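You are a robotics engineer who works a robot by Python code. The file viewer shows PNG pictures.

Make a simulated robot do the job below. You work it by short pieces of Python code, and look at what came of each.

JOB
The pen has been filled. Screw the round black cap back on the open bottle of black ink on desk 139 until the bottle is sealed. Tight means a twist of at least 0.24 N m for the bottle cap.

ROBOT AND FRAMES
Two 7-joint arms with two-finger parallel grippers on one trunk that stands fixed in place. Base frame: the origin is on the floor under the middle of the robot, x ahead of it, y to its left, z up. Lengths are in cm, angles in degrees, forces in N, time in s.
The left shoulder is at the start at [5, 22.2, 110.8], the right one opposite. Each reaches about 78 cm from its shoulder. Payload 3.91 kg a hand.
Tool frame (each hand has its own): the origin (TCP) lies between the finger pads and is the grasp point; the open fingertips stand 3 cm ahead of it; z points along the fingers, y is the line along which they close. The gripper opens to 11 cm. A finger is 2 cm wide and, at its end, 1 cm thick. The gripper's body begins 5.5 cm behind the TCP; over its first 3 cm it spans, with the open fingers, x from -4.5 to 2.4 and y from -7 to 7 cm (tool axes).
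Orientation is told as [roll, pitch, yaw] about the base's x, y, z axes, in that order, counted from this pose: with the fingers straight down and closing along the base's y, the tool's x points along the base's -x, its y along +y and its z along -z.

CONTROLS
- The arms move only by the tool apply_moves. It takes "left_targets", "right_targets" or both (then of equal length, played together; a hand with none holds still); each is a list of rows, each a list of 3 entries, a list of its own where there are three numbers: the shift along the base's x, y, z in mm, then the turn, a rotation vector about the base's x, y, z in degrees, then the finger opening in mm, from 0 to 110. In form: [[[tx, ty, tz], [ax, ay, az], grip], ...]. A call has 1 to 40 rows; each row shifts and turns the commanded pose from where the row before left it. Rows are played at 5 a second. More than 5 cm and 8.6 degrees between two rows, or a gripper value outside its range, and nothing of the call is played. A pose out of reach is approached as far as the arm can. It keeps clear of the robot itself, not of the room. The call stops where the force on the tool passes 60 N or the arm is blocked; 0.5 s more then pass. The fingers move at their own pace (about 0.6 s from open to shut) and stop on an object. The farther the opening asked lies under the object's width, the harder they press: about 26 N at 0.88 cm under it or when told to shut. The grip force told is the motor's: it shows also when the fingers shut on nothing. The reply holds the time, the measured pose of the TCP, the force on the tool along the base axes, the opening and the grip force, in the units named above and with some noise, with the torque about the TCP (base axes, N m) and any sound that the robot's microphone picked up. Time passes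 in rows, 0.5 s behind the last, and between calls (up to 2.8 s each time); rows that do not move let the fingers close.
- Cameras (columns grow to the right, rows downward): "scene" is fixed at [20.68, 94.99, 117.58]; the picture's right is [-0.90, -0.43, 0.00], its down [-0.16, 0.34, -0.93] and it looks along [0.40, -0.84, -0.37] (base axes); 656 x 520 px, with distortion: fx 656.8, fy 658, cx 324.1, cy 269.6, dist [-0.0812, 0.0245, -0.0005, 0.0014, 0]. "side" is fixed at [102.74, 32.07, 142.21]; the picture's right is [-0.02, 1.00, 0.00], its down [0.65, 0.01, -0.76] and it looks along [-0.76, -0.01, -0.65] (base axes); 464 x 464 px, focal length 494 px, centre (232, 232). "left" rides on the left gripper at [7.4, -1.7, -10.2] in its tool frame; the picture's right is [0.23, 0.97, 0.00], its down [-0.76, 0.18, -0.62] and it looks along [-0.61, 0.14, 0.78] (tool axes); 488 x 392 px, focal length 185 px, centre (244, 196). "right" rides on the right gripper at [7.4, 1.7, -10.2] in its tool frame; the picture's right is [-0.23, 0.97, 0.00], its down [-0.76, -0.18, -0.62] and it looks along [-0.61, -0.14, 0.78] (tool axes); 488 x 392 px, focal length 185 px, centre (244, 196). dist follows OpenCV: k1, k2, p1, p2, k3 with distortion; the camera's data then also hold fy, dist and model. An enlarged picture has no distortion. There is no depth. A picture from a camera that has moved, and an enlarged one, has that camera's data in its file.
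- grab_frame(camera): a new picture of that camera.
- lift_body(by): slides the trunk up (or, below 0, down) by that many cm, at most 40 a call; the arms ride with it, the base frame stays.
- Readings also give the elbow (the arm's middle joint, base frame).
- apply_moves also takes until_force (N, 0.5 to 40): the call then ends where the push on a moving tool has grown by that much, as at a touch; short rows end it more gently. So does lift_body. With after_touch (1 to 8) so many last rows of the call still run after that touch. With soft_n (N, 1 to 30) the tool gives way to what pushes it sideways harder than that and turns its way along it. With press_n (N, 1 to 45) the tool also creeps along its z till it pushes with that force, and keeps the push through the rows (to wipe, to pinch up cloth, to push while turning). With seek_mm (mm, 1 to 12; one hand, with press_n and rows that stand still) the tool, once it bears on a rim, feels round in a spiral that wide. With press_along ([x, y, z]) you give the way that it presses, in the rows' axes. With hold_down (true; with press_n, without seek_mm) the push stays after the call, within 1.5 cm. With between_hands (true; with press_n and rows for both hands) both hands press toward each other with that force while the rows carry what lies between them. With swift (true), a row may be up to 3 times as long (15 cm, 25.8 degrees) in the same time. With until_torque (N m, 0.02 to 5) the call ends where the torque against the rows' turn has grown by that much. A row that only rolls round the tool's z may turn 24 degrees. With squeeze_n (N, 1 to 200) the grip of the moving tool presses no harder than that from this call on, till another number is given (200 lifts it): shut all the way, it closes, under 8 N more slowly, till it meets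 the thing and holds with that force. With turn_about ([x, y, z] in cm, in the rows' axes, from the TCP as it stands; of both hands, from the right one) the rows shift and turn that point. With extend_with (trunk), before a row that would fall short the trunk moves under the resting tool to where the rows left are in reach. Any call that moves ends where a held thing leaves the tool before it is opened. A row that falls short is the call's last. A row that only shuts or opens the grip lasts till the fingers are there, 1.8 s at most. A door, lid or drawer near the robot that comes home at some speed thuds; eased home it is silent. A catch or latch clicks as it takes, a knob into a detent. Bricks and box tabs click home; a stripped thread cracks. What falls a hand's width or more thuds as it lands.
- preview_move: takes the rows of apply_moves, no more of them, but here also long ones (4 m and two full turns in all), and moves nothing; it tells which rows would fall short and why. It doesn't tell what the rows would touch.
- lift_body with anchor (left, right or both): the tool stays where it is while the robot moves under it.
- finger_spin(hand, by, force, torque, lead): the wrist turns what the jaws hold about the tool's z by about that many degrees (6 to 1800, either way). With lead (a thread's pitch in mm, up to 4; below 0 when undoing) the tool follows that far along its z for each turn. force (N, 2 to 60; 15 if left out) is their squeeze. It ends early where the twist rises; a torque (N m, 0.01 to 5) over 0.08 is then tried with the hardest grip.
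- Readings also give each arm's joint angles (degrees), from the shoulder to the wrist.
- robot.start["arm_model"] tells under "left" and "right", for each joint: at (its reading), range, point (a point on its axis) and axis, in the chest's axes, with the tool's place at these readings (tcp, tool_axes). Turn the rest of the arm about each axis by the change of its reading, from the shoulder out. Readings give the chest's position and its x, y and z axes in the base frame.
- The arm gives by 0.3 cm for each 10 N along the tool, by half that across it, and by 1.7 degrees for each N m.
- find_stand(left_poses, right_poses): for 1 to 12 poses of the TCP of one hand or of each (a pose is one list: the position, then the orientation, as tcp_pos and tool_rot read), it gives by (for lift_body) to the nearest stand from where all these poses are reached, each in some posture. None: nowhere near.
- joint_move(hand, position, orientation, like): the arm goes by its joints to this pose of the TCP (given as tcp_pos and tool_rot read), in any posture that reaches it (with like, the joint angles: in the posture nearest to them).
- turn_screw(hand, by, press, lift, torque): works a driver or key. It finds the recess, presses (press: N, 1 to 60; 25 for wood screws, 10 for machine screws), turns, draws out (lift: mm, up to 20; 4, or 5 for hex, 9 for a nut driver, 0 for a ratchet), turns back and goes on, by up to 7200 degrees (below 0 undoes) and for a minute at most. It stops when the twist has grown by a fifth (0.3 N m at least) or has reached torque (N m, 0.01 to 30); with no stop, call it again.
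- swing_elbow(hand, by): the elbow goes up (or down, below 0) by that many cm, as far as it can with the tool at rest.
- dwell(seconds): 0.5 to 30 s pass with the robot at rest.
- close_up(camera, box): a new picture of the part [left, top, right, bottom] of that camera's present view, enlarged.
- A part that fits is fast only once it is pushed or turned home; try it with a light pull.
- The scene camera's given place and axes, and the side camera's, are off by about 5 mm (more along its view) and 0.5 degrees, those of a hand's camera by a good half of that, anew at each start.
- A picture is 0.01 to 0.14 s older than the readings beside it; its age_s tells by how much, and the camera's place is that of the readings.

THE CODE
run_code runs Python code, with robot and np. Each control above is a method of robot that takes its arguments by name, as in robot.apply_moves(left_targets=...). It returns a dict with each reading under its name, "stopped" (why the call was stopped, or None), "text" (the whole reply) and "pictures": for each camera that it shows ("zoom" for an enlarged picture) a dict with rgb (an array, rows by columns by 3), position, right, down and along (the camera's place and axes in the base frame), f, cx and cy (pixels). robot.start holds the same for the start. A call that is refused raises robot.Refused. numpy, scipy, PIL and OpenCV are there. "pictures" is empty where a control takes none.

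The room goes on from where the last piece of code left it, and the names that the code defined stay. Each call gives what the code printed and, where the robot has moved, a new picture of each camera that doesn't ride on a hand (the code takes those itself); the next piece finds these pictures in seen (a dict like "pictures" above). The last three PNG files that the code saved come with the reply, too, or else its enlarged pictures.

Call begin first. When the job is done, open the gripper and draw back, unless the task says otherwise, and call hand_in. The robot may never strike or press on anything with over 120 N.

Request:
begin()

```text
The code runs in /workdir/runs/start0.
t: 0.0
left_tcp_pos: [37.1, 39.85, 108.26]
left_tool_rot: [0.0, -0.1, 0.0]
left_force: [0.1, -0.8, -0.4]
left_torque: [-0.01, 0.02, -0.01]
left_grip_width: 11.0
left_finger_force: 0.1
left_joint angles: [-12.4, 116.1, 24.9, 101.6, 117.2, -94.9, 21.4]
left_elbow: [9.56, 48.73, 123.99]
right_tcp_pos: [40.27, 2.74, 101.28]
right_tool_rot: [0.0, 0.0, 0.1]
right_force: [0.4, -0.4, -0.5]
right_torque: [0.01, 0.03, 0.02]
right_grip_width: 11.0
right_finger_force: 0.1
right_joint angles: [86.6, 6.1, -67.8, 90.0, 86.3, -111.8, 82.5]
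right_elbow: [34.91, -23.43, 109.88]
trunk travel left (down, up): [-35.0, 13.2]
chest position: [-0.04, 0.07, 110.79]
chest axes: [[1.0, 0.0004, 0.0], [-0.0004, 1.0, 0.0], [0.0, 0.0, 1.0]]
at 0 s; pictures: scene, side
```

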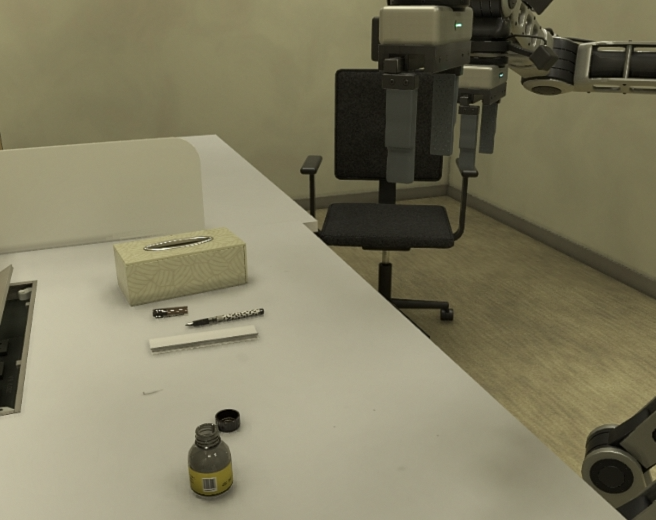

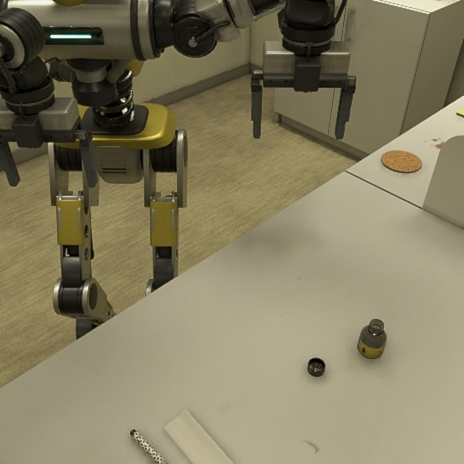

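```python
from PIL import Image
print(robot.start.keys())
for k,v in robot.start['pictures'].items():
    print(k,{a:b for a,b in v.items() if a!='rgb'})
z1=robot.close_up(camera='scene',box=[160,390,290,510])
z2=robot.close_up(camera='side',box=[295,300,405,395])
for z in (z1,z2):
    print(z['text']); print({a:b for a,b in z['pictures']['zoom'].items() if a!='rgb'}, z['pictures']['zoom']['rgb'].shape)
print(robot.start['arm_model'])
```

```text
dict_keys(['stopped', 'text', 't', 'left_tcp_pos', 'left_tool_rot', 'left_force', 'left_torque', 'left_grip_width', 'left_finger_force', 'left_joint angles', 'left_elbow', 'right_tcp_pos', 'right_tool_rot', 'right_force', 'right_torque', 'right_grip_width', 'right_finger_force', 'right_joint angles', 'right_elbow', 'trunk travel left (down, up)', 'chest position', 'chest axes', 'pictures', 'arm_model'])
scene {'position': array([ 20.68,  94.99, 117.58]), 'right': array([-0.9047, -0.4261,  0.    ]), 'down': array([-0.1589,  0.3374, -0.9278]), 'along': array([ 0.3953, -0.8394, -0.373 ]), 'f': 656.8, 'cx': 324.1, 'cy': 269.6, 'fy': 658.0, 'dist': array([-0.0812,  0.0245, -0.0005,  0.0014,  0.    ]), 'model': 'radial', 'age_s': 0.044}
right {'position': array([ 32.88,   4.38, 111.61]), 'right': array([ 2.259e-01,  9.741e-01, -7.000e-04]), 'down': array([ 0.7631, -0.1765,  0.6218]), 'along': array([ 0.6055, -0.1411, -0.7832]), 'f': 184.8, 'cx': 244.0, 'cy': 196.0, 'age_s': 0.047}
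left {'position': array([ 29.51,  38.1 , 118.64]), 'right': array([-2.288e-01,  9.735e-01,  1.000e-04]), 'down': array([0.7608, 0.1787, 0.624 ]), 'along': array([ 0.6074,  0.1428, -0.7815]), 'f': 184.8, 'cx': 244.0, 'cy': 196.0, 'age_s': 0.05}
side {'position': array([102.74,  32.07, 142.21]), 'right': array([-0.0186,  0.9998,  0.    ]), 'down': array([ 0.6465,  0.012 , -0.7628]), 'along': array([-0.7627, -0.0142, -0.6466]), 'f': 494.0, 'cx': 232.0, 'cy': 232.0, 'age_s': 0.025}
4.22 times; it has an f, cx and cy of its own
{'position': array([ 20.68,  94.99, 117.58]), 'right': array([-0.9047, -0.4261,  0.    ]), 'down': array([-0.1589,  0.3374, -0.9278]), 'along': array([ 0.3953, -0.8394, -0.373 ]), 'f': 2771.7, 'cx': 752.7, 'cy': -509.0, 'age_s': 0.044} (521, 656, 3)
4.22 times; it has an f, cx and cy of its own
{'position': array([102.74,  32.07, 142.21]), 'right': array([-0.0186,  0.9998,  0.    ]), 'down': array([ 0.6465,  0.012 , -0.7628]), 'along': array([-0.7627, -0.0142, -0.6466]), 'f': 2083.6, 'cx': -265.7, 'cy': -255.2, 'age_s': 0.025} (464, 464, 3)
{'left': {'at': [-12.39, 116.08, 24.94, 101.57, 117.21, -94.89, 21.38], 'range': [[-66.0, 170.0], [-23.0, 147.0], [-147.0, 147.0], [2.0, 144.0], [-164.0, 164.0], [-115.0, 115.0], [-172.0, 172.0]], 'point': [[5.0, 15.78, 0.0], [5.0, 22.22, 0.0], [5.84, 30.24, 3.83], [9.74, 48.58, 13.13], [18.87, 46.93, 14.83], [37.05, 39.85, 16.51], [37.05, 39.85, 11.01]], 'axis': [[0.0, -1.0, 0.0], [0.9767, 0.0, -0.2146], [-0.0944, -0.8981, -0.4295], [0.237, 0.3987, -0.8859], [-0.9284, 0.3617, -0.0856], [-0.363, -0.9318, -0.0003], [-0.0005, -0.0001, 1.0]], 'slides': [False, False, False, False, False, False, False], 'tcp': [37.06, 39.85, -2.49], 'tool_axes': [[-1.0, -0.0016, -0.0005], [-0.0016, 1.0, 0.0001], [0.0005, 0.0001, -1.0]]},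 'right': {'at': [86.6, 6.1, -67.83, 89.97, 86.34, -111.77, 82.47], 'range': [[-66.0, 170.0], [-23.0, 147.0], [-147.0, 147.0], [2.0, 144.0], [-164.0, 164.0], [-115.0, 115.0], [-172.0, 172.0]], 'point': [[5.0, -15.78, 0.0], [5.0, -22.22, 0.0], [13.86, -23.17, -0.53], [34.78, -23.55, -1.01], [37.88, -15.27, 2.29], [40.25, 2.76, 9.55], [40.25, 2.76, 4.05]], 'axis': [[0.0, -1.0, 0.0], [-0.0592, 0.0, -0.9982], [0.9926, -0.1063, -0.0589], [0.0148, -0.3752, 0.9268], [0.1211, 0.9208, 0.3708], [0.9915, -0.1305, 0.0002], [0.0002, -0.0001, -1.0]], 'slides': [False, False, False, False, False, False, False], 'tcp': [40.26, 2.76, -9.45], 'tool_axes': [[-1.0, -0.0005, -0.0002], [-0.0005, 1.0, -0.0001], [0.0002, -0.0001, -1.0]]}}
at 0 s; pictures: 002_zoom.png, 003_zoom.png
```

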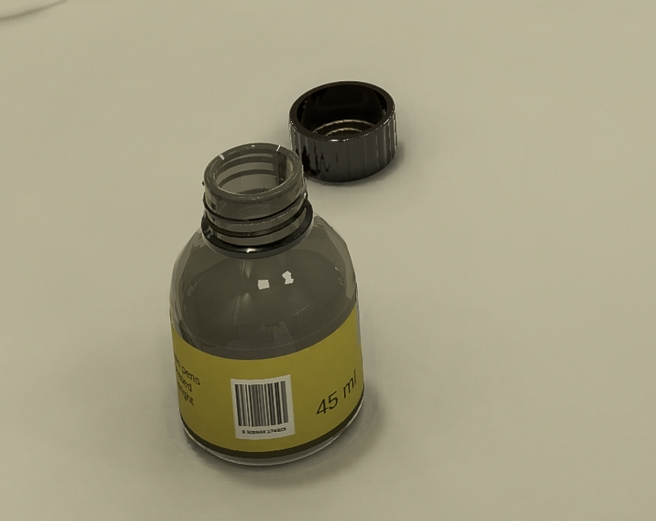

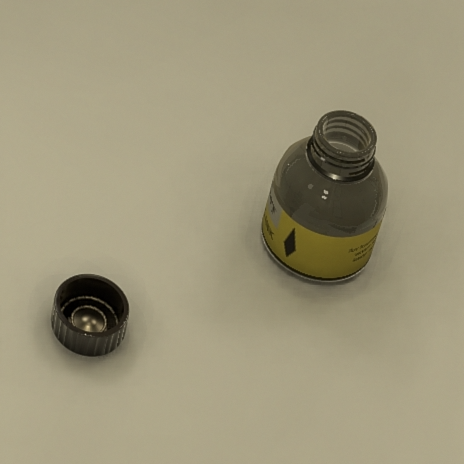

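```python
import cv2
from scipy.spatial.transform import Rotation as Rot
def ray(p,u,v):
    if 'dist' in p and p.get('dist') is not None:
        K=np.array([[p['f'],0,p['cx']],[0,p.get('fy',p['f']),p['cy']],[0,0,1]])
        x,y=cv2.undistortPoints(np.array([[[u,v]]],float),K,np.array(p['dist']))[0,0]
    else:
        x,y=(u-p['cx'])/p['f'],(v-p['cy'])/p['f']
    d=x*np.array(p['right'])+y*np.array(p['down'])+np.array(p['along'])
    return np.array(p['position'],float),d/np.linalg.norm(d)
def tri(*rs):
    A=np.zeros((3,3));b=np.zeros(3)
    for o,d in rs:
        M=np.eye(3)-np.outer(d,d);A+=M;b+=M@o
    X=np.linalg.solve(A,b)
    return X,[round(float(np.linalg.norm(np.cross(X-o,d))),2) for o,d in rs]
def onz(p,u,v,z):
    o,d=ray(p,u,v);return o+d*(z-o[2])/d[2]
def proj(p,X):
    d=np.array(X,float)-p['position'];z=d@p['along']
    return np.array([p['cx']+p['f']*(d@p['right'])/z,p['cy']+p['f']*(d@p['down'])/z])
a=z1['pictures']['zoom'];b=z2['pictures']['zoom']
print('neck top',tri(ray(a,253,170),ray(b,346,135)))
print('cap top',tri(ray(a,342,110),ray(b,90,303)))
for X,px,c in (((253,170),98,a),):pass
Xn,_=tri(ray(a,253,170),ray(b,346,135));Xc,_=tri(ray(a,342,110),ray(b,90,303))
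print('neck d',99*((Xn-a['position'])@a['along'])/a['f'],61*((Xn-b['position'])@b['along'])/b['f'])
print('cap d',106*((Xc-a['position'])@a['along'])/a['f'],75*((Xc-b['position'])@b['along'])/b['f'])
print('body d',187*((Xn-[0,0,4]-a['position'])@a['along'])/a['f'])
for c in('left','right'):
    Image.fromarray(robot.start['pictures'][c]['rgb']).resize((976,784),Image.LANCZOS).save(f'{c}.png')
```

```text
neck top (array([52.40715013, 53.77277048, 81.01105128]), [0.2, 0.2])
cap top (array([56.3519547 , 44.49652305, 75.708152  ]), [0.08, 0.08])
neck d 2.170938620782056 2.273357388823291
cap d 2.7575047948496128 2.8149764990389
body d 4.201323527027842
at 0 s; pictures: left.png, right.png
```

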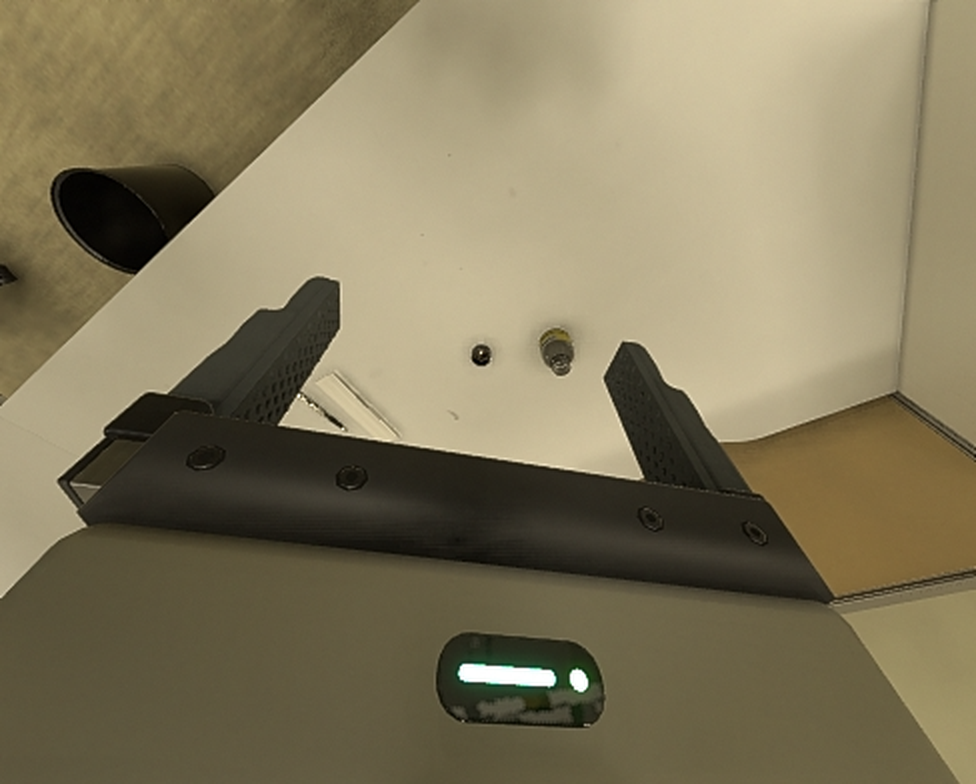

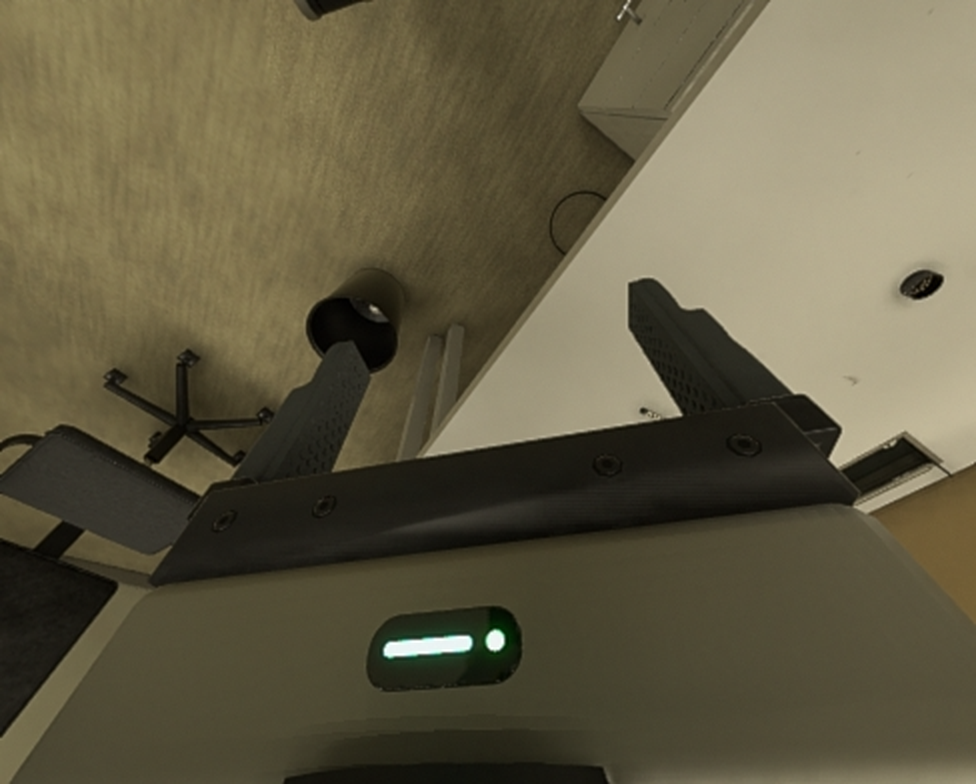

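```python
P=robot.start['pictures']
for uv in((0,388),(345,171)):print('edge',onz(P['side'],*uv,74.2))
for uv in((316,233),(600,519)):print('edge',onz(P['scene'],*uv,74.2))
z3=robot.close_up(camera='scene',box=[340,0,590,200])
z4=robot.close_up(camera='side',box=[225,0,385,160])
```

```text
edge [60.60700694 -4.70986667 74.2       ]
edge [-1.51243733 58.29574516 74.2       ]
edge [ 76.73763041 -20.13587892  74.2       ]
edge [17.4130095 42.2557743 74.2      ]
at 0 s; pictures: 004_zoom.png, 005_zoom.png
```

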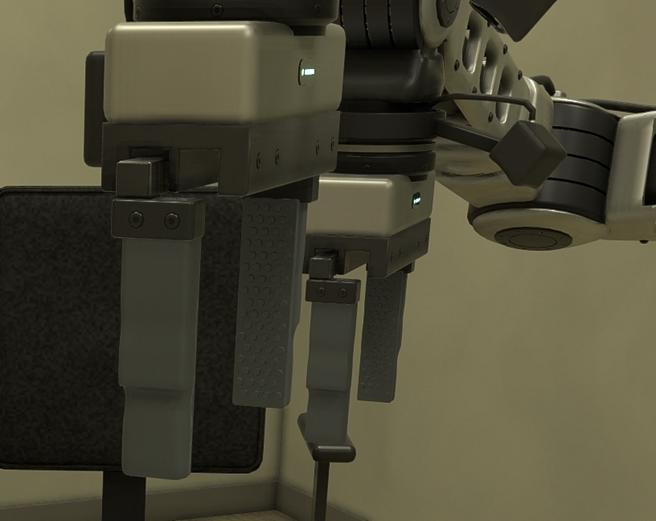

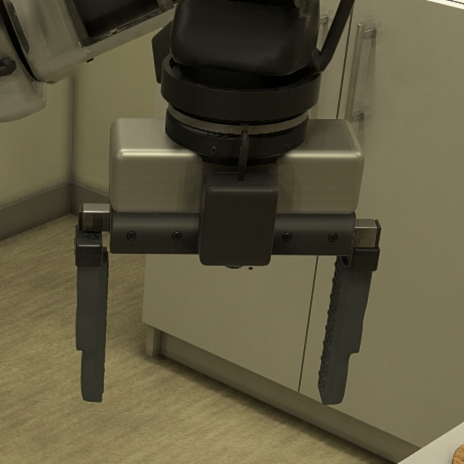

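```python
R0=np.diag([-1.,1,-1])
def rpy2R(r):return Rot.from_euler('xyz',r,degrees=True).as_matrix()@R0
def R2rpy(R):return Rot.from_matrix(R@R0.T).as_euler('xyz',degrees=True)
def Rzx(z,x):
    z=np.array(z,float);z/=np.linalg.norm(z);x=np.array(x,float);x-=z*(x@z);x/=np.linalg.norm(x)
    return np.column_stack([x,np.cross(z,x),z])
S=dict(robot.start);G={'left':110,'right':110}
def upd(r):
    for k,v in r.items():
        if k not in('pictures',):S[k]=v
    return r
def pose(h):return np.array(S[h+'_tcp_pos'],float),rpy2R(S[h+'_tool_rot'])
def rows_to(h,p,R,g=None,step=2.5,astep=6,n=None):
    p0,Rc=pose(h)
    if p is None:p=p0
    if R is None:R=Rc
    d=np.array(p,float)-p0;rv=Rot.from_matrix(R@Rc.T).as_rotvec(degrees=True)
    if n is None:n=int(max(1,np.ceil(np.linalg.norm(d)/step),np.ceil(np.linalg.norm(rv)/astep)))
    g=G[h] if g is None else g
    return [[list(map(float,d*10/n)),list(map(float,rv/n)),float(g)] for _ in range(n)]
def show(h):
    print(h,'pos',S[h+'_tcp_pos'],'rot',S[h+'_tool_rot'],'F',S[h+'_force'],'T',S[h+'_torque'],'w',S[h+'_grip_width'],'ff',S[h+'_finger_force'],'q',S[h+'_joint angles'],'elb',S[h+'_elbow'])
def play(h,rows,quiet=False,**kw):
    for i in range(0,len(rows),40):
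        r=upd(robot.apply_moves(**{h+'_targets':rows[i:i+40]},**kw))
        G[h]=rows[i:i+40][-1][2]
        if r['stopped']:print('STOPPED',r['stopped']);break
    if not quiet:show(h)
    return r
def go(h,p=None,R=None,g=None,step=2.5,astep=6,quiet=False,**kw):
    return play(h,rows_to(h,p,R,g,step,astep),quiet,**kw)
def prev(h,p,R):
    print(robot.preview_move(**{h+'_targets':rows_to(h,p,R)})['text'])
def P6(p,R):return list(map(float,p))+list(map(float,R2rpy(R)))
def side_R(yaw,inc):
    y,i=np.radians([yaw,inc]);return Rzx([np.cos(y)*np.cos(i),np.sin(y)*np.cos(i),-np.sin(i)],[0,0,1])
Rd=rpy2R([0,0,0])
prev('left',[56.35,44.5,77.3],Rd)
print(robot.find_stand(left_poses=[P6([56.35,44.5,77.3],Rd),P6([56.35,44.5,88],Rd)])['text'])
print(robot.find_stand(left_poses=[P6([51,52.9,77.5],side_R(34,20)),P6([45,48.8,80],side_R(34,20))])['text'])
print(robot.find_stand(left_poses=[P6([42,12,100],Rzx([0,-1,0],[0,0,1]))],right_poses=[P6([42,7,100],Rzx([0,1,0],[-1,0,0]))])['text'])
print(robot.find_stand(left_poses=[P6([42,15,85],side_R(-40,20))],right_poses=[P6([43,14,91],rpy2R([0,0,y])) for y in(0,45,90)])['text'])
```

```text
left hand would fall short: row 12, 13, 14, 15 (row 12: joint 1, 2 at its end (1 is at the shoulder); short by 0.4 cm and 0.0 degrees; another posture of the arm reaches the last pose; with extend_with the robot looks for a place from which the rows are in reach)
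by: None
by: 0.0
code4:42: UserWarning: Gimbal lock detected. Setting third angle to zero since it is not possible to uniquely determine all angles.
  print(robot.find_stand(left_poses=[P6([42,12,100],Rzx([0,-1,0],[0,0,1]))],right_poses=[P6([42,7,100],Rzx([0,1,0],[-1,0,0]))])['text'])
by: 0.0
by: 0.0
at 0 s; pictures: scene, side
```

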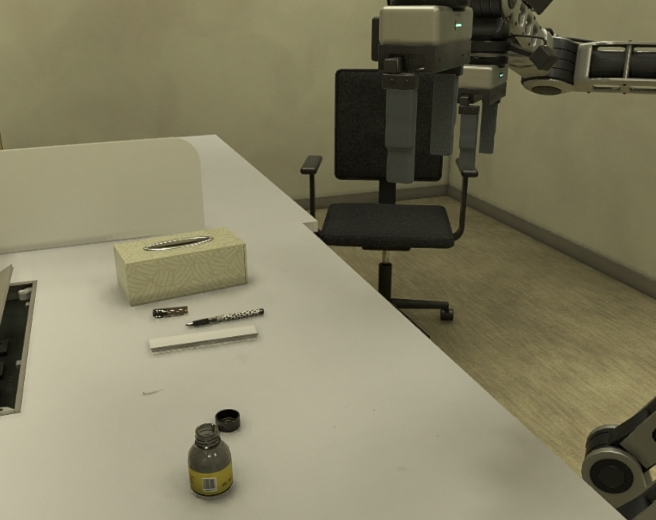

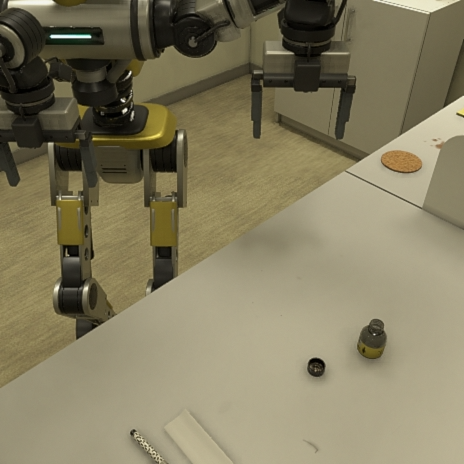

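```python
import warnings;warnings.filterwarnings('ignore')
from scipy.optimize import least_squares
AM=robot.start['arm_model']
def fk(h,q,chest=None,pts=False):
    m=AM[h];R=np.eye(3);t=np.zeros(3);PP=[]
    for i in range(7):
        ax=np.array(m['axis'][i]);ax/=np.linalg.norm(ax);pt=np.array(m['point'][i])
        PP.append(R@pt+t)
        Ri=Rot.from_rotvec(ax*np.radians(q[i]-m['at'][i])).as_matrix()
        t=t+R@(pt-Ri@pt);R=R@Ri
    c=np.array(S['chest position'] if chest is None else chest)
    p=R@np.array(m['tcp'])+t+c;Rt=R@np.array(m['tool_axes']).T
    return (p,Rt,np.array(PP)+c) if pts else (p,Rt)
def ik(h,p,R,q0,chest=None,w=0.002):
    lo,hi=np.array(AM[h]['range']).T;q0=np.clip(q0,lo+1,hi-1);mid=(lo+hi)/2
    def f(q):
        pp,RR=fk(h,q,chest)
        return np.r_[pp-p,Rot.from_matrix(RR@R.T).as_rotvec()*30,w*(q-q0),0.05*np.maximum(0,15-np.minimum(q-lo,hi-q))*0.2]
    s=least_squares(f,q0,bounds=(lo,hi));return s.x.round(0),round(float(np.linalg.norm(s.fun[:6])),2),fk(h,s.x,chest,True)[2][3].round(0)
for h in('left','right'):print(fk(h,S[h+'_joint angles']))
def down_R(yaw,lean):
    return Rot.from_euler('z',yaw,degrees=True).as_matrix()@Rot.from_euler('y',-lean,degrees=True).as_matrix()@R0
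for lean in(0,8,15):
    R=down_R(23,lean);tip=np.array([56.35,44.5,74.5]);p=tip-3*R[:,2]
    print(lean,R[:,2],ik('left',p,R,S['left_joint angles']),ik('left',p+[0,0,8],R,S['left_joint angles']));prev('left',p,R)
    print(robot.find_stand(left_poses=[P6(p,R),P6(p+[0,0,6],R)])['text'])
```

```text
(array([ 37.0048263 ,  39.92178287, 108.27469901]), array([[-9.99999732e-01, -1.72459314e-03, -6.09719290e-04],
       [-1.72516570e-03,  9.99999430e-01,  8.56182936e-04],
       [ 6.08402326e-04,  8.58034328e-04, -9.99999578e-01]]))
(array([ 40.22110441,   2.8250675 , 101.35623514]), array([[-9.99999603e-01, -1.71314252e-04,  1.02677508e-03],
       [-1.71474880e-04,  1.00000010e+00, -1.75921404e-04],
       [-1.02679503e-03, -1.75997413e-04, -9.99999482e-01]]))
0 [ 0.  0. -1.] (array([-66., 147.,   6.,  68., 154., -41.,  13.]), 6.73, array([ 29.,  38., 119.])) (array([-66., 147.,  11.,  57., 152., -56.,  12.]), 2.67, array([ 29.,  38., 119.]))
left hand would fall short: row 12, 13, 14, 15 (row 12: joint 1, 2 at its end (1 is at the shoulder); short by 0.4 cm and 0.0 degrees; another posture of the arm reaches the last pose; with extend_with the robot looks for a place from which the rows are in reach)
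by: None
8 [ 0.12810951  0.05437926 -0.99026807] (array([-66., 147.,   5.,  71., 150., -32.,  17.]), 4.93, array([ 29.,  38., 119.])) (array([-66., 147.,  11.,  60., 149., -48.,  15.]), 0.47, array([ 29.,  38., 119.]))
left hand would fall short: row 13, 14, 15 (row 13: joint 1, 2 at its end (1 is at the shoulder); short by 0.6 cm and 0.0 degrees; another posture of the arm reaches the last pose; with extend_with the robot looks for a place from which the rows are in reach)
by: -10.0
15 [ 0.23824419  0.10112866 -0.96592583] (array([-66., 147.,   5.,  74., 143., -24.,  24.]), 3.64, array([ 29.,  38., 119.])) (array([-65., 138.,  23.,  68., 123., -43.,  31.]), 0.01, array([ 26.,  42., 119.]))
left hand would fall short: row 14, 15 (row 14: joint 1, 2 at its end (1 is at the shoulder); short by 1.6 cm and 1.0 degrees; another posture of the arm reaches the last pose; with extend_with the robot looks for a place from which the rows are in reach)
by: -10.0
at 0 s; pictures: scene, side
```

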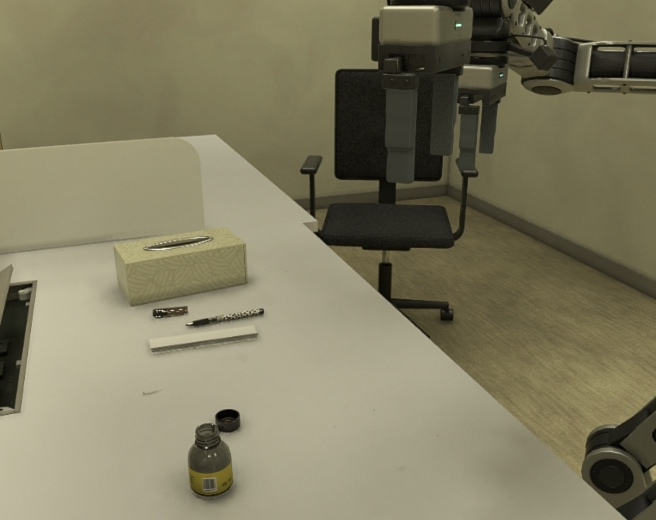

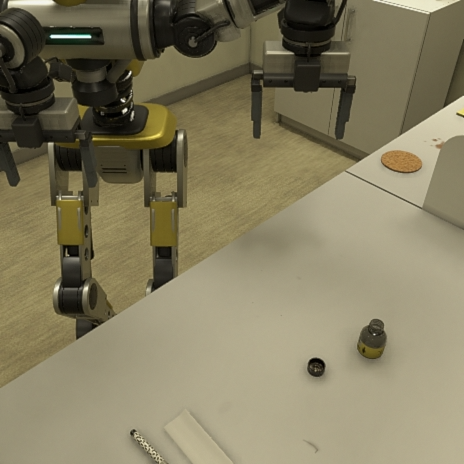

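```python
rng=np.random.default_rng(0)
def allik(h,p,R,chest=None,n=16):
    lo,hi=np.array(AM[h]['range']).T;out=[]
    for _ in range(n):
        q,e,el=ik(h,p,R,rng.uniform(lo*0.8,hi*0.8),chest,w=0.0005)
        if e<0.1:out.append((round(float(np.min(np.minimum(q-lo,hi-q)))),q.tolist(),el.tolist()))
    return sorted(out,reverse=True)
for dz in(0,-8):
  ch=np.array([0,0,110.8+dz])
  for lean in(0,10):
    R=down_R(23,lean);p=np.array([56.35,44.5,74.5])-3*R[:,2]
    print('cap',dz,lean)
    for s in allik('left',p,R,ch,10)[:4]:print('  ',s)
  print('bottle',dz)
  for s in allik('left',np.array([51,52.9,77.5]),side_R(34,20),ch,10)[:5]:print('  ',s)
```

```text
cap 0 0
   (26, [80.0, 36.0, -111.0, 28.0, 110.0, -70.0, 13.0], [30.0, 38.0, 106.0])
   (26, [75.0, 9.0, 90.0, 28.0, -81.0, -78.0, -15.0], [33.0, 29.0, 103.0])
   (26, [74.0, 9.0, 87.0, 28.0, -77.0, -78.0, -15.0], [33.0, 29.0, 103.0])
   (26, [70.0, 9.0, 73.0, 28.0, -63.0, -82.0, -14.0], [33.0, 29.0, 101.0])
cap 0 10
   (51, [75.0, 49.0, -94.0, 53.0, 86.0, -63.0, 30.0], [25.0, 43.0, 105.0])
   (32, [49.0, 39.0, -32.0, 53.0, 45.0, -83.0, 20.0], [24.0, 40.0, 96.0])
   (29, [47.0, 35.0, -21.0, 53.0, 36.0, -86.0, 17.0], [24.0, 39.0, 95.0])
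   (24, [45.0, 23.0, 5.0, 53.0, 11.0, -91.0, 5.0], [26.0, 34.0, 93.0])
bottle 0
   (60, [5.0, 52.0, -20.0, 84.0, -23.0, -41.0, -91.0], [9.0, 45.0, 92.0])
   (60, [5.0, 52.0, -20.0, 84.0, -23.0, -41.0, -91.0], [9.0, 45.0, 92.0])
   (22, [5.0, 19.0, 19.0, 84.0, -12.0, -29.0, -150.0], [9.0, 32.0, 83.0])
   (19, [19.0, -2.0, 47.0, 84.0, 10.0, -28.0, 153.0], [16.0, 22.0, 83.0])
   (15, [79.0, -3.0, 132.0, 84.0, 18.0, -51.0, 51.0], [34.0, 22.0, 104.0])
cap -8 0
   (30, [80.0, 43.0, -82.0, 41.0, 85.0, -85.0, 20.0], [28.0, 41.0, 99.0])
   (26, [79.0, 4.0, 79.0, 40.0, -74.0, -89.0, -20.0], [34.0, 26.0, 97.0])
   (24, [73.0, 41.0, -62.0, 41.0, 69.0, -91.0, 19.0], [28.0, 41.0, 97.0])
   (18, [66.0, 37.0, -39.0, 41.0, 50.0, -97.0, 15.0], [28.0, 39.0, 94.0])
cap -8 10
   (41, [81.0, 53.0, -88.0, 61.0, 83.0, -74.0, 32.0], [24.0, 45.0, 100.0])
   (40, [91.0, 52.0, -107.0, 61.0, 93.0, -68.0, 32.0], [25.0, 45.0, 103.0])
   (40, [80.0, 53.0, -85.0, 61.0, 81.0, -75.0, 32.0], [24.0, 45.0, 99.0])
   (31, [65.0, 50.0, -58.0, 61.0, 66.0, -84.0, 29.0], [24.0, 44.0, 95.0])
bottle -8
   (45, [69.0, 77.0, -102.0, 97.0, -8.0, -52.0, -65.0], [13.0, 51.0, 99.0])
   (15, [94.0, -4.0, 132.0, 97.0, 7.0, -53.0, 52.0], [35.0, 22.0, 103.0])
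   (14, [31.0, -9.0, 56.0, 97.0, 5.0, -44.0, 143.0], [21.0, 19.0, 78.0])
   (14, [30.0, -9.0, 55.0, 97.0, 5.0, -44.0, 144.0], [21.0, 19.0, 78.0])
at 0 s; pictures: none, as the robot has not moved
```

```python
print('partition',onz(P['side'],424,208,74.2),onz(P['side'],464,225,74.2),onz(P['scene'],204,228,74.2),onz(P['scene'],0,252,74.2))
R=down_R(23,5);p=np.array([47,40,101.])
q=ik('left',p,R,[85,52,-90,65,85,-90,30]);print(q)
r=upd(robot.joint_move(hand='left',position=list(p),orientation=list(map(float,R2rpy(R))),like=list(map(float,q[0]))))
print(r['text'])
```

```text
partition [13.3300817  73.77738775 74.2       ] [19.24033321 80.75930208 74.2       ] [ 99.58606295 -13.07345021  74.2       ] [127.41507346  15.9402634   74.2       ]
(array([  98.,   65.,  -84.,   88.,   89., -100.,   45.]), 0.0, array([ 19.,  49., 113.]))
t: 4.4
left_tcp_pos: [47.03, 39.93, 101.26]
left_tool_rot: [-0.1, -5.1, 23.1]
left_force: [1.1, 0.1, 0.8]
left_torque: [0.0, 0.04, 0.01]
left_grip_width: 11.0
left_finger_force: 0.0
left_joint angles: [84.4, 65.2, -69.4, 89.3, 83.6, -102.0, 45.6]
left_elbow: [19.19, 48.6, 112.36]
right_tcp_pos: [40.32, 2.8, 101.47]
right_tool_rot: [0.0, 0.0, 0.0]
right_force: [0.9, 1.0, 1.1]
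right_torque: [-0.06, 0.06, 0.02]
right_grip_width: 11.0
right_finger_force: 0.1
right_joint angles: [83.0, 6.3, -68.0, 91.2, 82.9, -111.2, 82.2]
right_elbow: [34.55, -23.58, 110.12]
trunk travel left (down, up): [-37.4, 10.8]
chest position: [-0.02, 0.05, 113.23]
chest axes: [[1.0, 0.0, -0.0008], [0.0, 1.0, -0.0003], [0.0008, 0.0003, 1.0]]
at 4 s; pictures: scene, side
```

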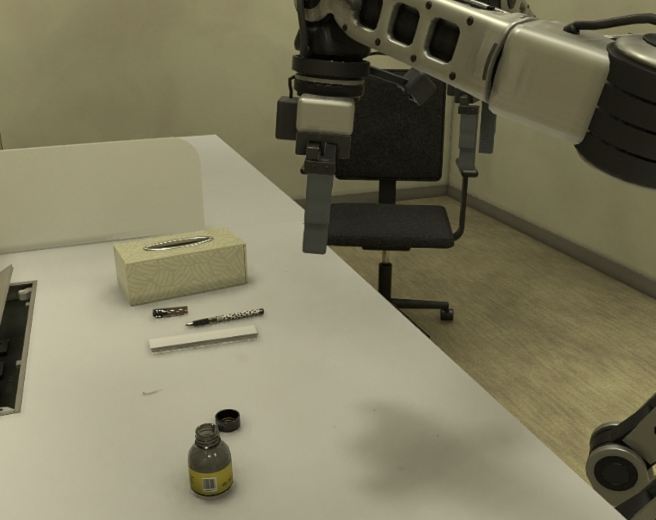

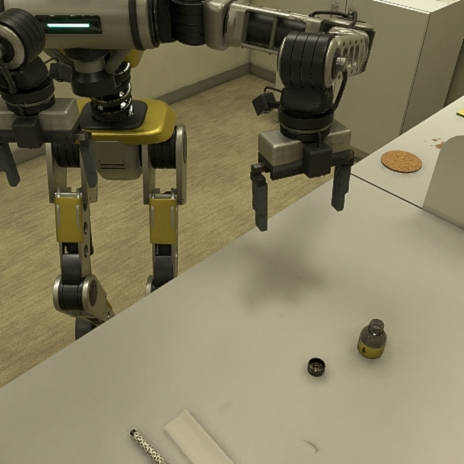

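```python
r=upd(robot.lift_body(by=-7));print(r['stopped'],S['chest position'])
V=[]
def zoom_at(cam,X,half,base=None):
    p=robot.grab_frame(camera=cam)['pictures'][cam] if base is None else base
    u,v=proj(p,X);H,W=p['rgb'].shape[:2];hw=half*W/H
    u=np.clip(u,hw,W-hw);v=np.clip(v,half,H-half)
    return robot.close_up(camera=cam,box=[int(round(u-hw)),int(round(v-half)),int(round(u+hw)),int(round(v+half))])['pictures']['zoom']
Rg=down_R(23,0)
go('left',[50,44,88],Rg)
robot.dwell(seconds=0.5)
V.append(zoom_at('left',Xc,33));V.append(zoom_at('left',Xn-[0,0,3],40))
print(proj(V[0],Xc),proj(V[1],Xn))
```

```text
None [-0.16, -0.1, 106.34]
left pos [50.11, 43.9, 87.91] rot [-0.2, 0.0, 22.8] F [0.0, 0.2, -0.7] T [-0.02, -0.01, -0.04] w 11.0 ff 0.0 q [79.1, 59.7, -71.3, 70.9, 81.9, -96.8, 32.6] elb [21.61, 46.96, 103.68]
[245.84047603 198.75042695] [267.73571865 265.421186  ]
at 8 s; pictures: scene, side, 025_zoom.png, 027_zoom.png
```

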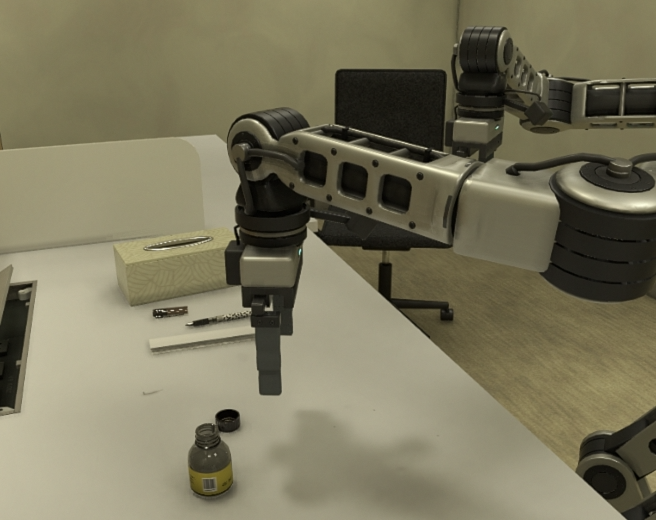

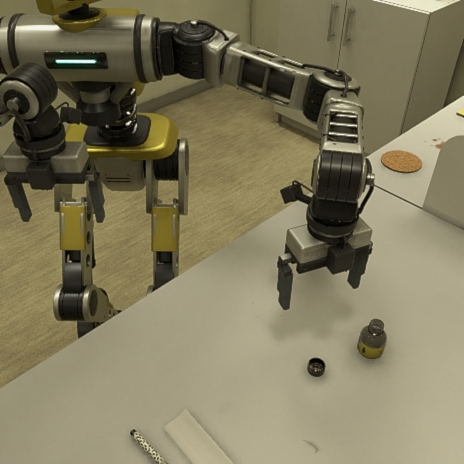

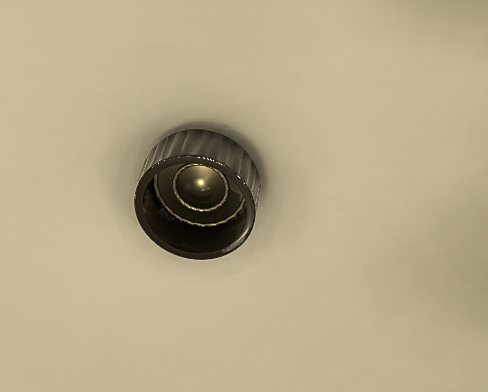

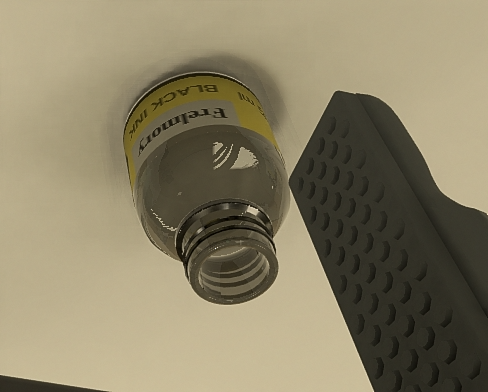

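```python
Xc=np.array([56.8,43.4,75.7]);Xn=np.array([52.7,53.0,81.0])
views=[dict(cap=V[0],bot=V[1],pose=pose('left'))]
for yaw,p in((-45,[52,47,87]),(90,[55,43,87]),(140,[56,44,88]),(60,[49,45,87])):
    go('left',p,down_R(yaw,0),astep=8)
    upd(robot.dwell(seconds=0.5))
    views.append(dict(cap=zoom_at('left',Xc,36),bot=zoom_at('left',Xn-[0,0,3],48),pose=pose('left')))
Image.fromarray(np.vstack([np.hstack([v[k]['rgb'] for v in views[1:]]) for k in('cap','bot')])).save('m.png')
```

```text
left pos [52.0, 47.12, 87.12] rot [0.2, -0.1, -45.2] F [0.6, -0.6, -0.1] T [0.0, 0.02, -0.01] w 11.0 ff 0.0 q [82.0, 56.1, -74.9, 58.8, 81.7, -94.6, -43.4] elb [23.12, 45.76, 104.08]
left pos [54.88, 42.91, 86.98] rot [0.3, 0.2, 90.1] F [0.5, 0.0, 0.2] T [0.02, 0.02, 0.0] w 11.0 ff 0.1 q [80.6, 47.8, -70.1, 53.6, 77.5, -96.7, 94.2] elb [26.44, 42.99, 103.04]
left pos [55.94, 44.01, 87.89] rot [-0.1, 0.1, 140.1] F [0.8, -0.4, -0.3] T [0.02, -0.05, 0.01] w 11.0 ff 0.0 q [81.5, 45.0, -67.6, 46.9, 74.4, -97.5, 139.7] elb [27.33, 41.62, 103.53]
left pos [49.05, 44.84, 86.97] rot [-0.4, -0.2, 59.9] F [0.1, 0.1, 0.0] T [0.03, 0.0, -0.04] w 11.0 ff 0.1 q [73.0, 61.6, -65.6, 73.0, 79.5, -96.2, 69.0] elb [20.21, 47.37, 102.85]
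at 20 s; pictures: scene, side, m.png
```

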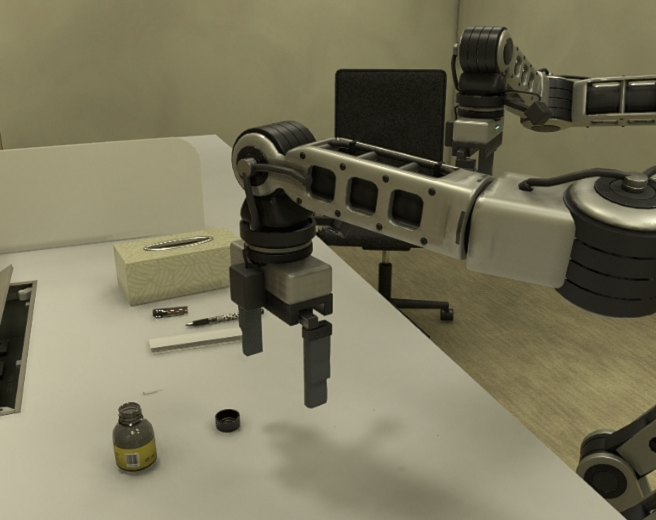

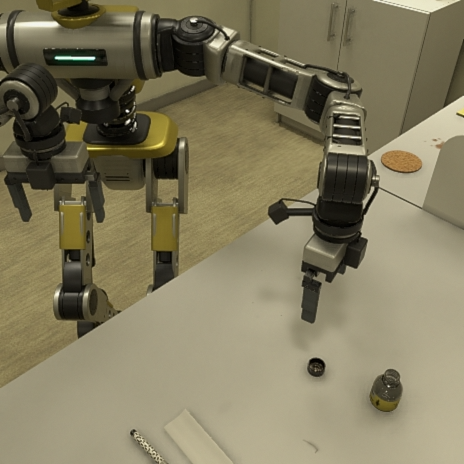

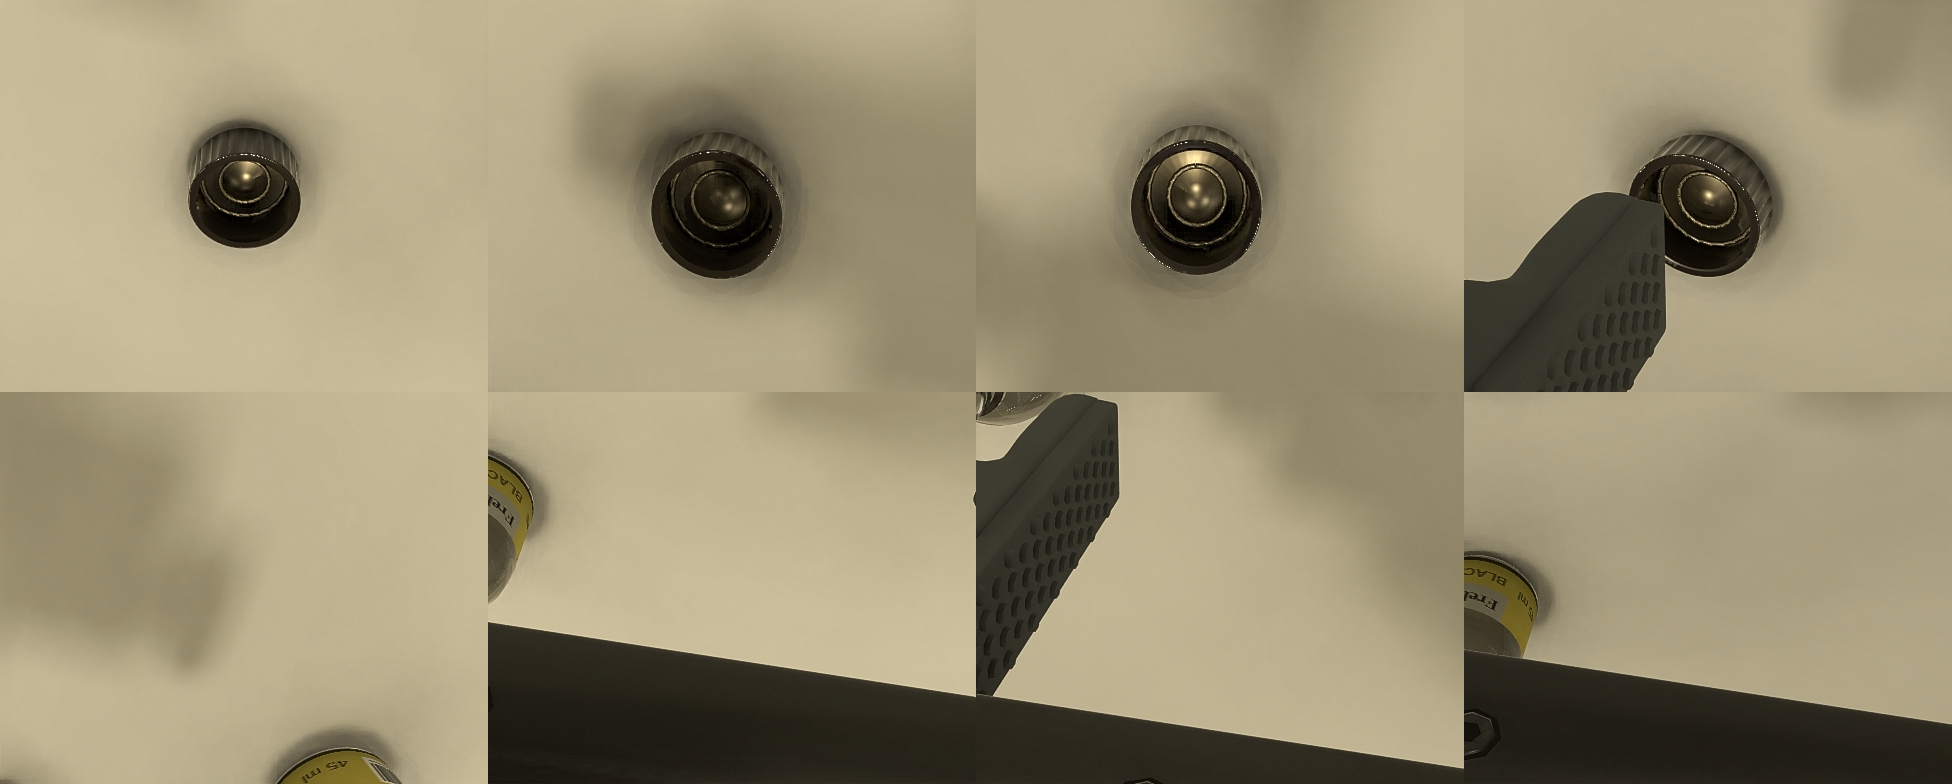

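```python
print([k for k in S.keys()]);print(S['text'])
z1b=robot.close_up(camera='scene',box=[90,380,260,515])['pictures']['zoom']
z2b=robot.close_up(camera='side',box=[295,305,425,435])['pictures']['zoom']
print('old',onz(P['side'],376,326,81),'new',onz(seen['side'],392,376,81),onz(seen['scene'],130,409,81))
```

```text
['stopped', 'text', 't', 'left_tcp_pos', 'left_tool_rot', 'left_force', 'left_torque', 'left_grip_width', 'left_finger_force', 'left_joint angles', 'left_elbow', 'right_tcp_pos', 'right_tool_rot', 'right_force', 'right_torque', 'right_grip_width', 'right_finger_force', 'right_joint angles', 'right_elbow', 'trunk travel left (down, up)', 'chest position', 'chest axes', 'pictures', 'arm_model', "left joints allow a turn about the tool's z of", 'left_mean force', 'right_mean force']
t: 20.2
left_tcp_pos: [49.0, 44.84, 87.01]
left_tool_rot: [-0.2, -0.1, 60.0]
left_force: [0.6, 0.3, 0.4]
left_mean force: [0.13, 0.0, 0.24]
left_torque: [0.0, 0.0, 0.02]
left_grip_width: 11.0
left_finger_force: 0.1
left_joint angles: [73.0, 61.6, -65.5, 73.1, 79.5, -96.3, 69.1]
left_elbow: [20.21, 47.37, 102.85]
right_tcp_pos: [40.21, 2.67, 94.36]
right_tool_rot: [0.0, 0.0, 0.1]
right_force: [-0.5, -0.2, 0.2]
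right_mean force: [-0.03, -0.22, -0.23]
right_torque: [-0.02, 0.0, 0.03]
right_grip_width: 11.0
right_finger_force: 0.1
right_joint angles: [82.0, 6.6, -68.5, 91.7, 82.2, -110.6, 82.1]
right_elbow: [34.84, -23.91, 103.37]
trunk travel left (down, up): [-31.1, 17.2]
chest position: [0.02, -0.04, 106.79]
chest axes: [[1.0, 0.0, 0.0], [0.0, 1.0, 0.0], [0.0, 0.0, 1.0]]
old [52.86707939 53.67991084 81.        ] new [61.86516436 54.12646193 81.        ] [61.09584945 54.08343415 81.        ]
at 20 s; pictures: 054_zoom.png, 055_zoom.png
```

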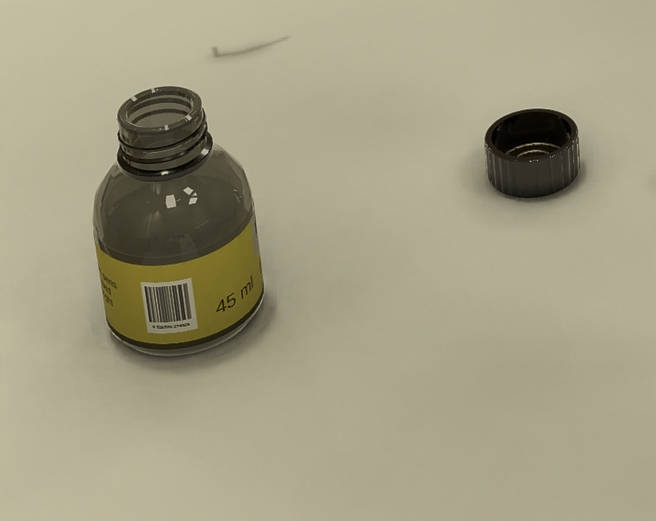

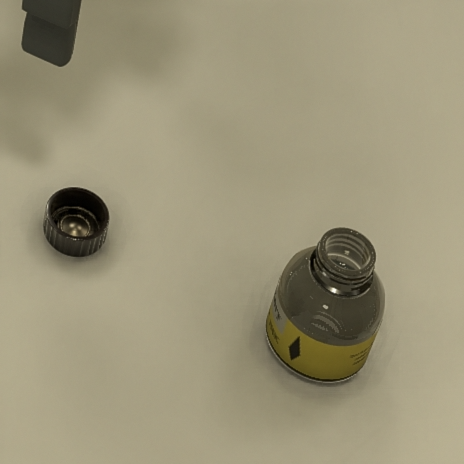

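```python
def corr(p,c):
    B=np.column_stack([p['right'],p['down'],p['along']]);q=dict(p)
    B2=B@Rot.from_rotvec(np.radians(c[3:])).as_matrix()
    q['position']=np.array(p['position'])+B@c[:3];q['right'],q['down'],q['along']=B2.T
    return q
obs=[(195,208),(244,200.5),(229.5,216),(220.5,207),(231,215.5)]
def f(x):
    r=[(proj(corr(v['cap'],x[3:]),x[:3])-o)/3 for v,o in zip(views,obs)]
    return np.r_[np.concatenate(r),x[3:6]/0.3,x[6:]/0.3]
s=least_squares(f,np.r_[Xc,np.zeros(6)]);print(s.x.round(2),s.fun.round(1));print(np.sqrt(np.diag(np.linalg.inv(s.jac.T@s.jac))).round(2))
CL=s.x[3:];Xc=s.x[:3]
for v,w in zip(views,(122,112,131,131,132)):
    p=corr(v['cap'],CL);print(w*((Xc-p['position'])@p['along'])/p['f'])
print(tri(*[ray(v['cap'],*o) for v,o in zip(views,obs)]))
```

```text
[ 5.678e+01  4.373e+01  7.638e+01  1.800e-01  1.000e-01  8.000e-02
  1.000e-02  9.000e-02 -4.000e-02] [-0.2 -1.1  0.2  0.3 -0.1  0.2  0.2 -0.2 -0.1  0.9  0.6  0.3  0.3  0.
  0.3 -0.1]
[0.07 0.05 0.43 0.12 0.23 0.26 0.28 0.28 0.28]
2.788731974623662
2.7533289018235347
2.7680863406064717
2.7737097432347184
2.8482590788573483
(array([56.92808905, 43.64610928, 76.17756955]), [0.1, 0.28, 0.11, 0.25, 0.13])
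at 20 s; pictures: none, as the robot has not moved
```

```python
go('left',[51,40,86],Rg,g=28,astep=8)
go('left',[51,40,79.5],Rg,step=2)
r=play('left',[[[0,0,-1.0],[0,0,0],28]]*30,until_force=2)
print(r['text'])
r=upd(robot.dwell(seconds=0.6));print(r['left_tcp_pos'],r['left_mean force'])
zt=zoom_at('scene',[51,40,76],40)
print(proj(zt,pose('left')[0]+[0,0,-3]))
go('left',[51,40,82],Rg)
```

```text
left pos [50.83, 40.25, 86.04] rot [-0.2, -0.1, 22.7] F [-0.4, -0.3, 0.7] T [0.03, -0.02, -0.03] w 2.8 ff 0.0 q [73.1, 55.7, -65.6, 73.7, 78.0, -96.9, 38.0] elb [22.62, 45.71, 101.68]
left pos [51.23, 39.65, 79.45] rot [0.4, 0.0, 23.1] F [0.6, 0.0, 0.1] T [0.01, 0.02, -0.01] w 2.8 ff 0.0 q [68.5, 54.0, -69.9, 71.0, 77.2, -88.5, 38.3] elb [22.89, 45.08, 99.96]
STOPPED stopped in row 17 (left hand): the force on the tool changed by as much as was asked; the commanded pose now lies on the row's line, as far along as the tool got
left pos [51.14, 39.8, 78.04] rot [0.4, 0.0, 23.1] F [0.0, 0.4, -0.4] T [0.0, -0.01, 0.0] w 2.8 ff 0.0 q [67.0, 53.4, -70.0, 69.7, 76.7, -86.7, 37.7] elb [22.73, 45.17, 99.33]
t: 26.7
left_tcp_pos: [51.14, 39.8, 78.04]
left_tool_rot: [0.4, 0.0, 23.1]
left_force: [0.0, 0.4, -0.4]
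left_torque: [0.0, -0.01, 0.0]
left_grip_width: 2.8
left_finger_force: 0.0
left_joint angles: [67.0, 53.4, -70.0, 69.7, 76.7, -86.7, 37.7]
left_elbow: [22.73, 45.17, 99.33]
right_tcp_pos: [40.22, 2.66, 94.36]
right_tool_rot: [0.0, 0.0, 0.1]
right_force: [-0.5, 0.4, -0.5]
right_torque: [0.0, 0.0, 0.02]
right_grip_width: 11.0
right_finger_force: 0.0
right_joint angles: [82.8, 6.3, -67.9, 91.4, 82.8, -111.3, 82.2]
right_elbow: [34.59, -23.82, 102.96]
left joints allow a turn about the tool's z of: [210.0, -130.0]
trunk travel left (down, up): [-30.3, 17.9]
chest position: [-0.02, -0.0, 106.11]
chest axes: [[1.0, 0.0, 0.0], [0.0, 1.0, 0.0], [0.0, 0.0, 1.0]]
stopped in row 17 (left hand): the force on the tool changed by as much as was asked; the commanded pose now lies on the row's line, as far along as the tool got
[51.14, 39.8, 78.04] [0.02, 0.17, 0.32]
[329.14494941 296.98413227]
left pos [50.98, 40.13, 82.0] rot [-0.1, 0.1, 23.3] F [0.2, 0.0, -0.5] T [-0.01, -0.02, -0.01] w 2.8 ff 0.1 q [70.2, 55.3, -68.1, 72.3, 77.9, -91.6, 38.0] elb [22.51, 45.71, 100.46]
at 28 s; pictures: scene, side, 061_zoom.png
```

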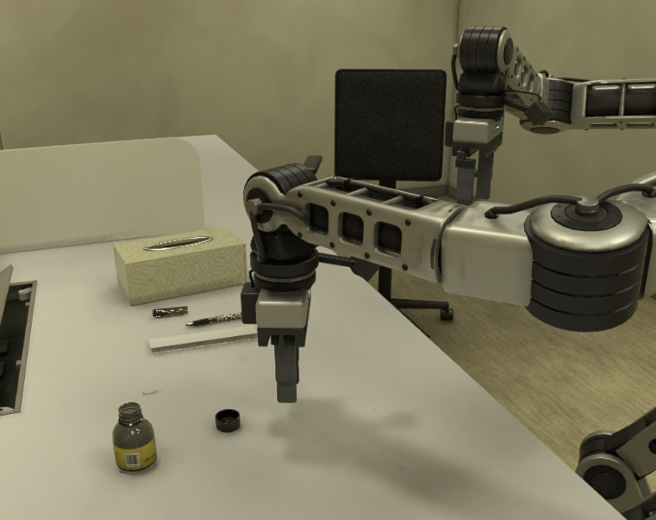

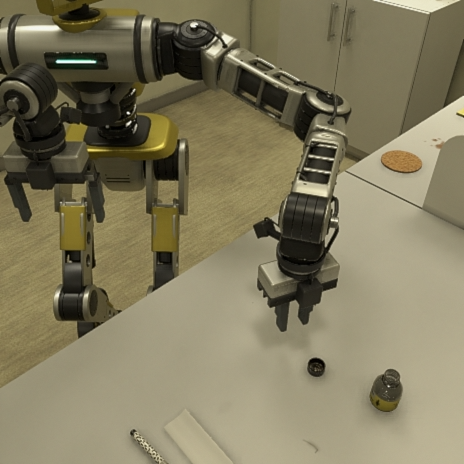

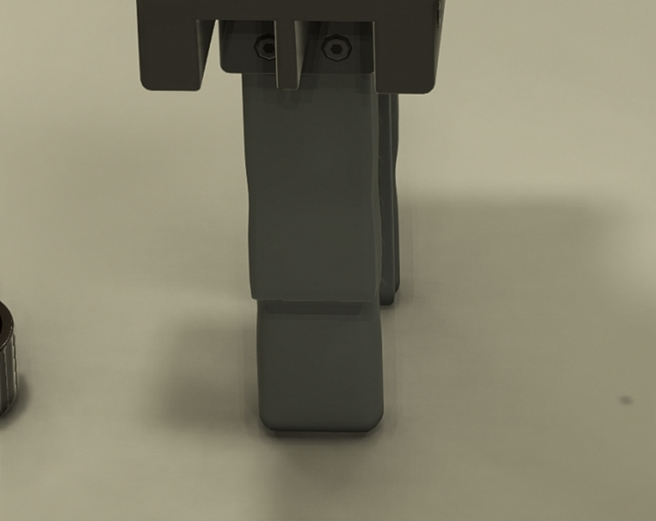

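```python
def go(h,p=None,R=None,g=None,step=2.5,astep=6,quiet=False,settle=3,**kw):
    rows=rows_to(h,p,R,g,step,astep);rows+= [[[0,0,0],[0,0,0],rows[-1][2]]]*settle
    r=play(h,rows,quiet,**kw)
    ex=[l for l in r['text'].split('\n') if 'sound' in l.lower() or 'short' in l.lower() or 'heard' in l.lower()]
    if ex:print(ex)
    return r
upd(robot.dwell(seconds=0.5))
go('left',[56.8,43.72,81.5],Rg,g=48)
go('left',[56.8,43.72,80.2],Rg,g=48,step=1)
print(S['chest position'])
za=zoom_at('left',[56.8,43.72,76.4],50)
zs=zoom_at('scene',[56.4,44.4,76.5],40)
zd=zoom_at('side',[56.4,44.4,76.5],38)
print(proj(corr(za,CL),[56.8,43.72,76.5]))
```

```text
left pos [56.88, 43.67, 81.61] rot [-0.1, 0.1, 22.8] F [1.2, -0.2, -0.5] T [0.0, 0.03, 0.0] w 4.82 ff 0.0 q [76.2, 40.8, -68.5, 39.6, 74.0, -89.8, 19.7] elb [28.3, 40.29, 101.19]
left pos [56.69, 43.74, 80.17] rot [-0.1, 0.1, 22.9] F [-0.7, -0.9, 0.0] T [-0.01, 0.01, 0.04] w 4.82 ff 0.0 q [74.7, 40.5, -68.3, 39.0, 73.9, -88.2, 19.5] elb [28.24, 40.63, 100.55]
[-0.02, -0.0, 106.11]
[234.14169173 193.38248126]
at 31 s; pictures: scene, side, 068_zoom.png, 070_zoom.png, 072_zoom.png
```

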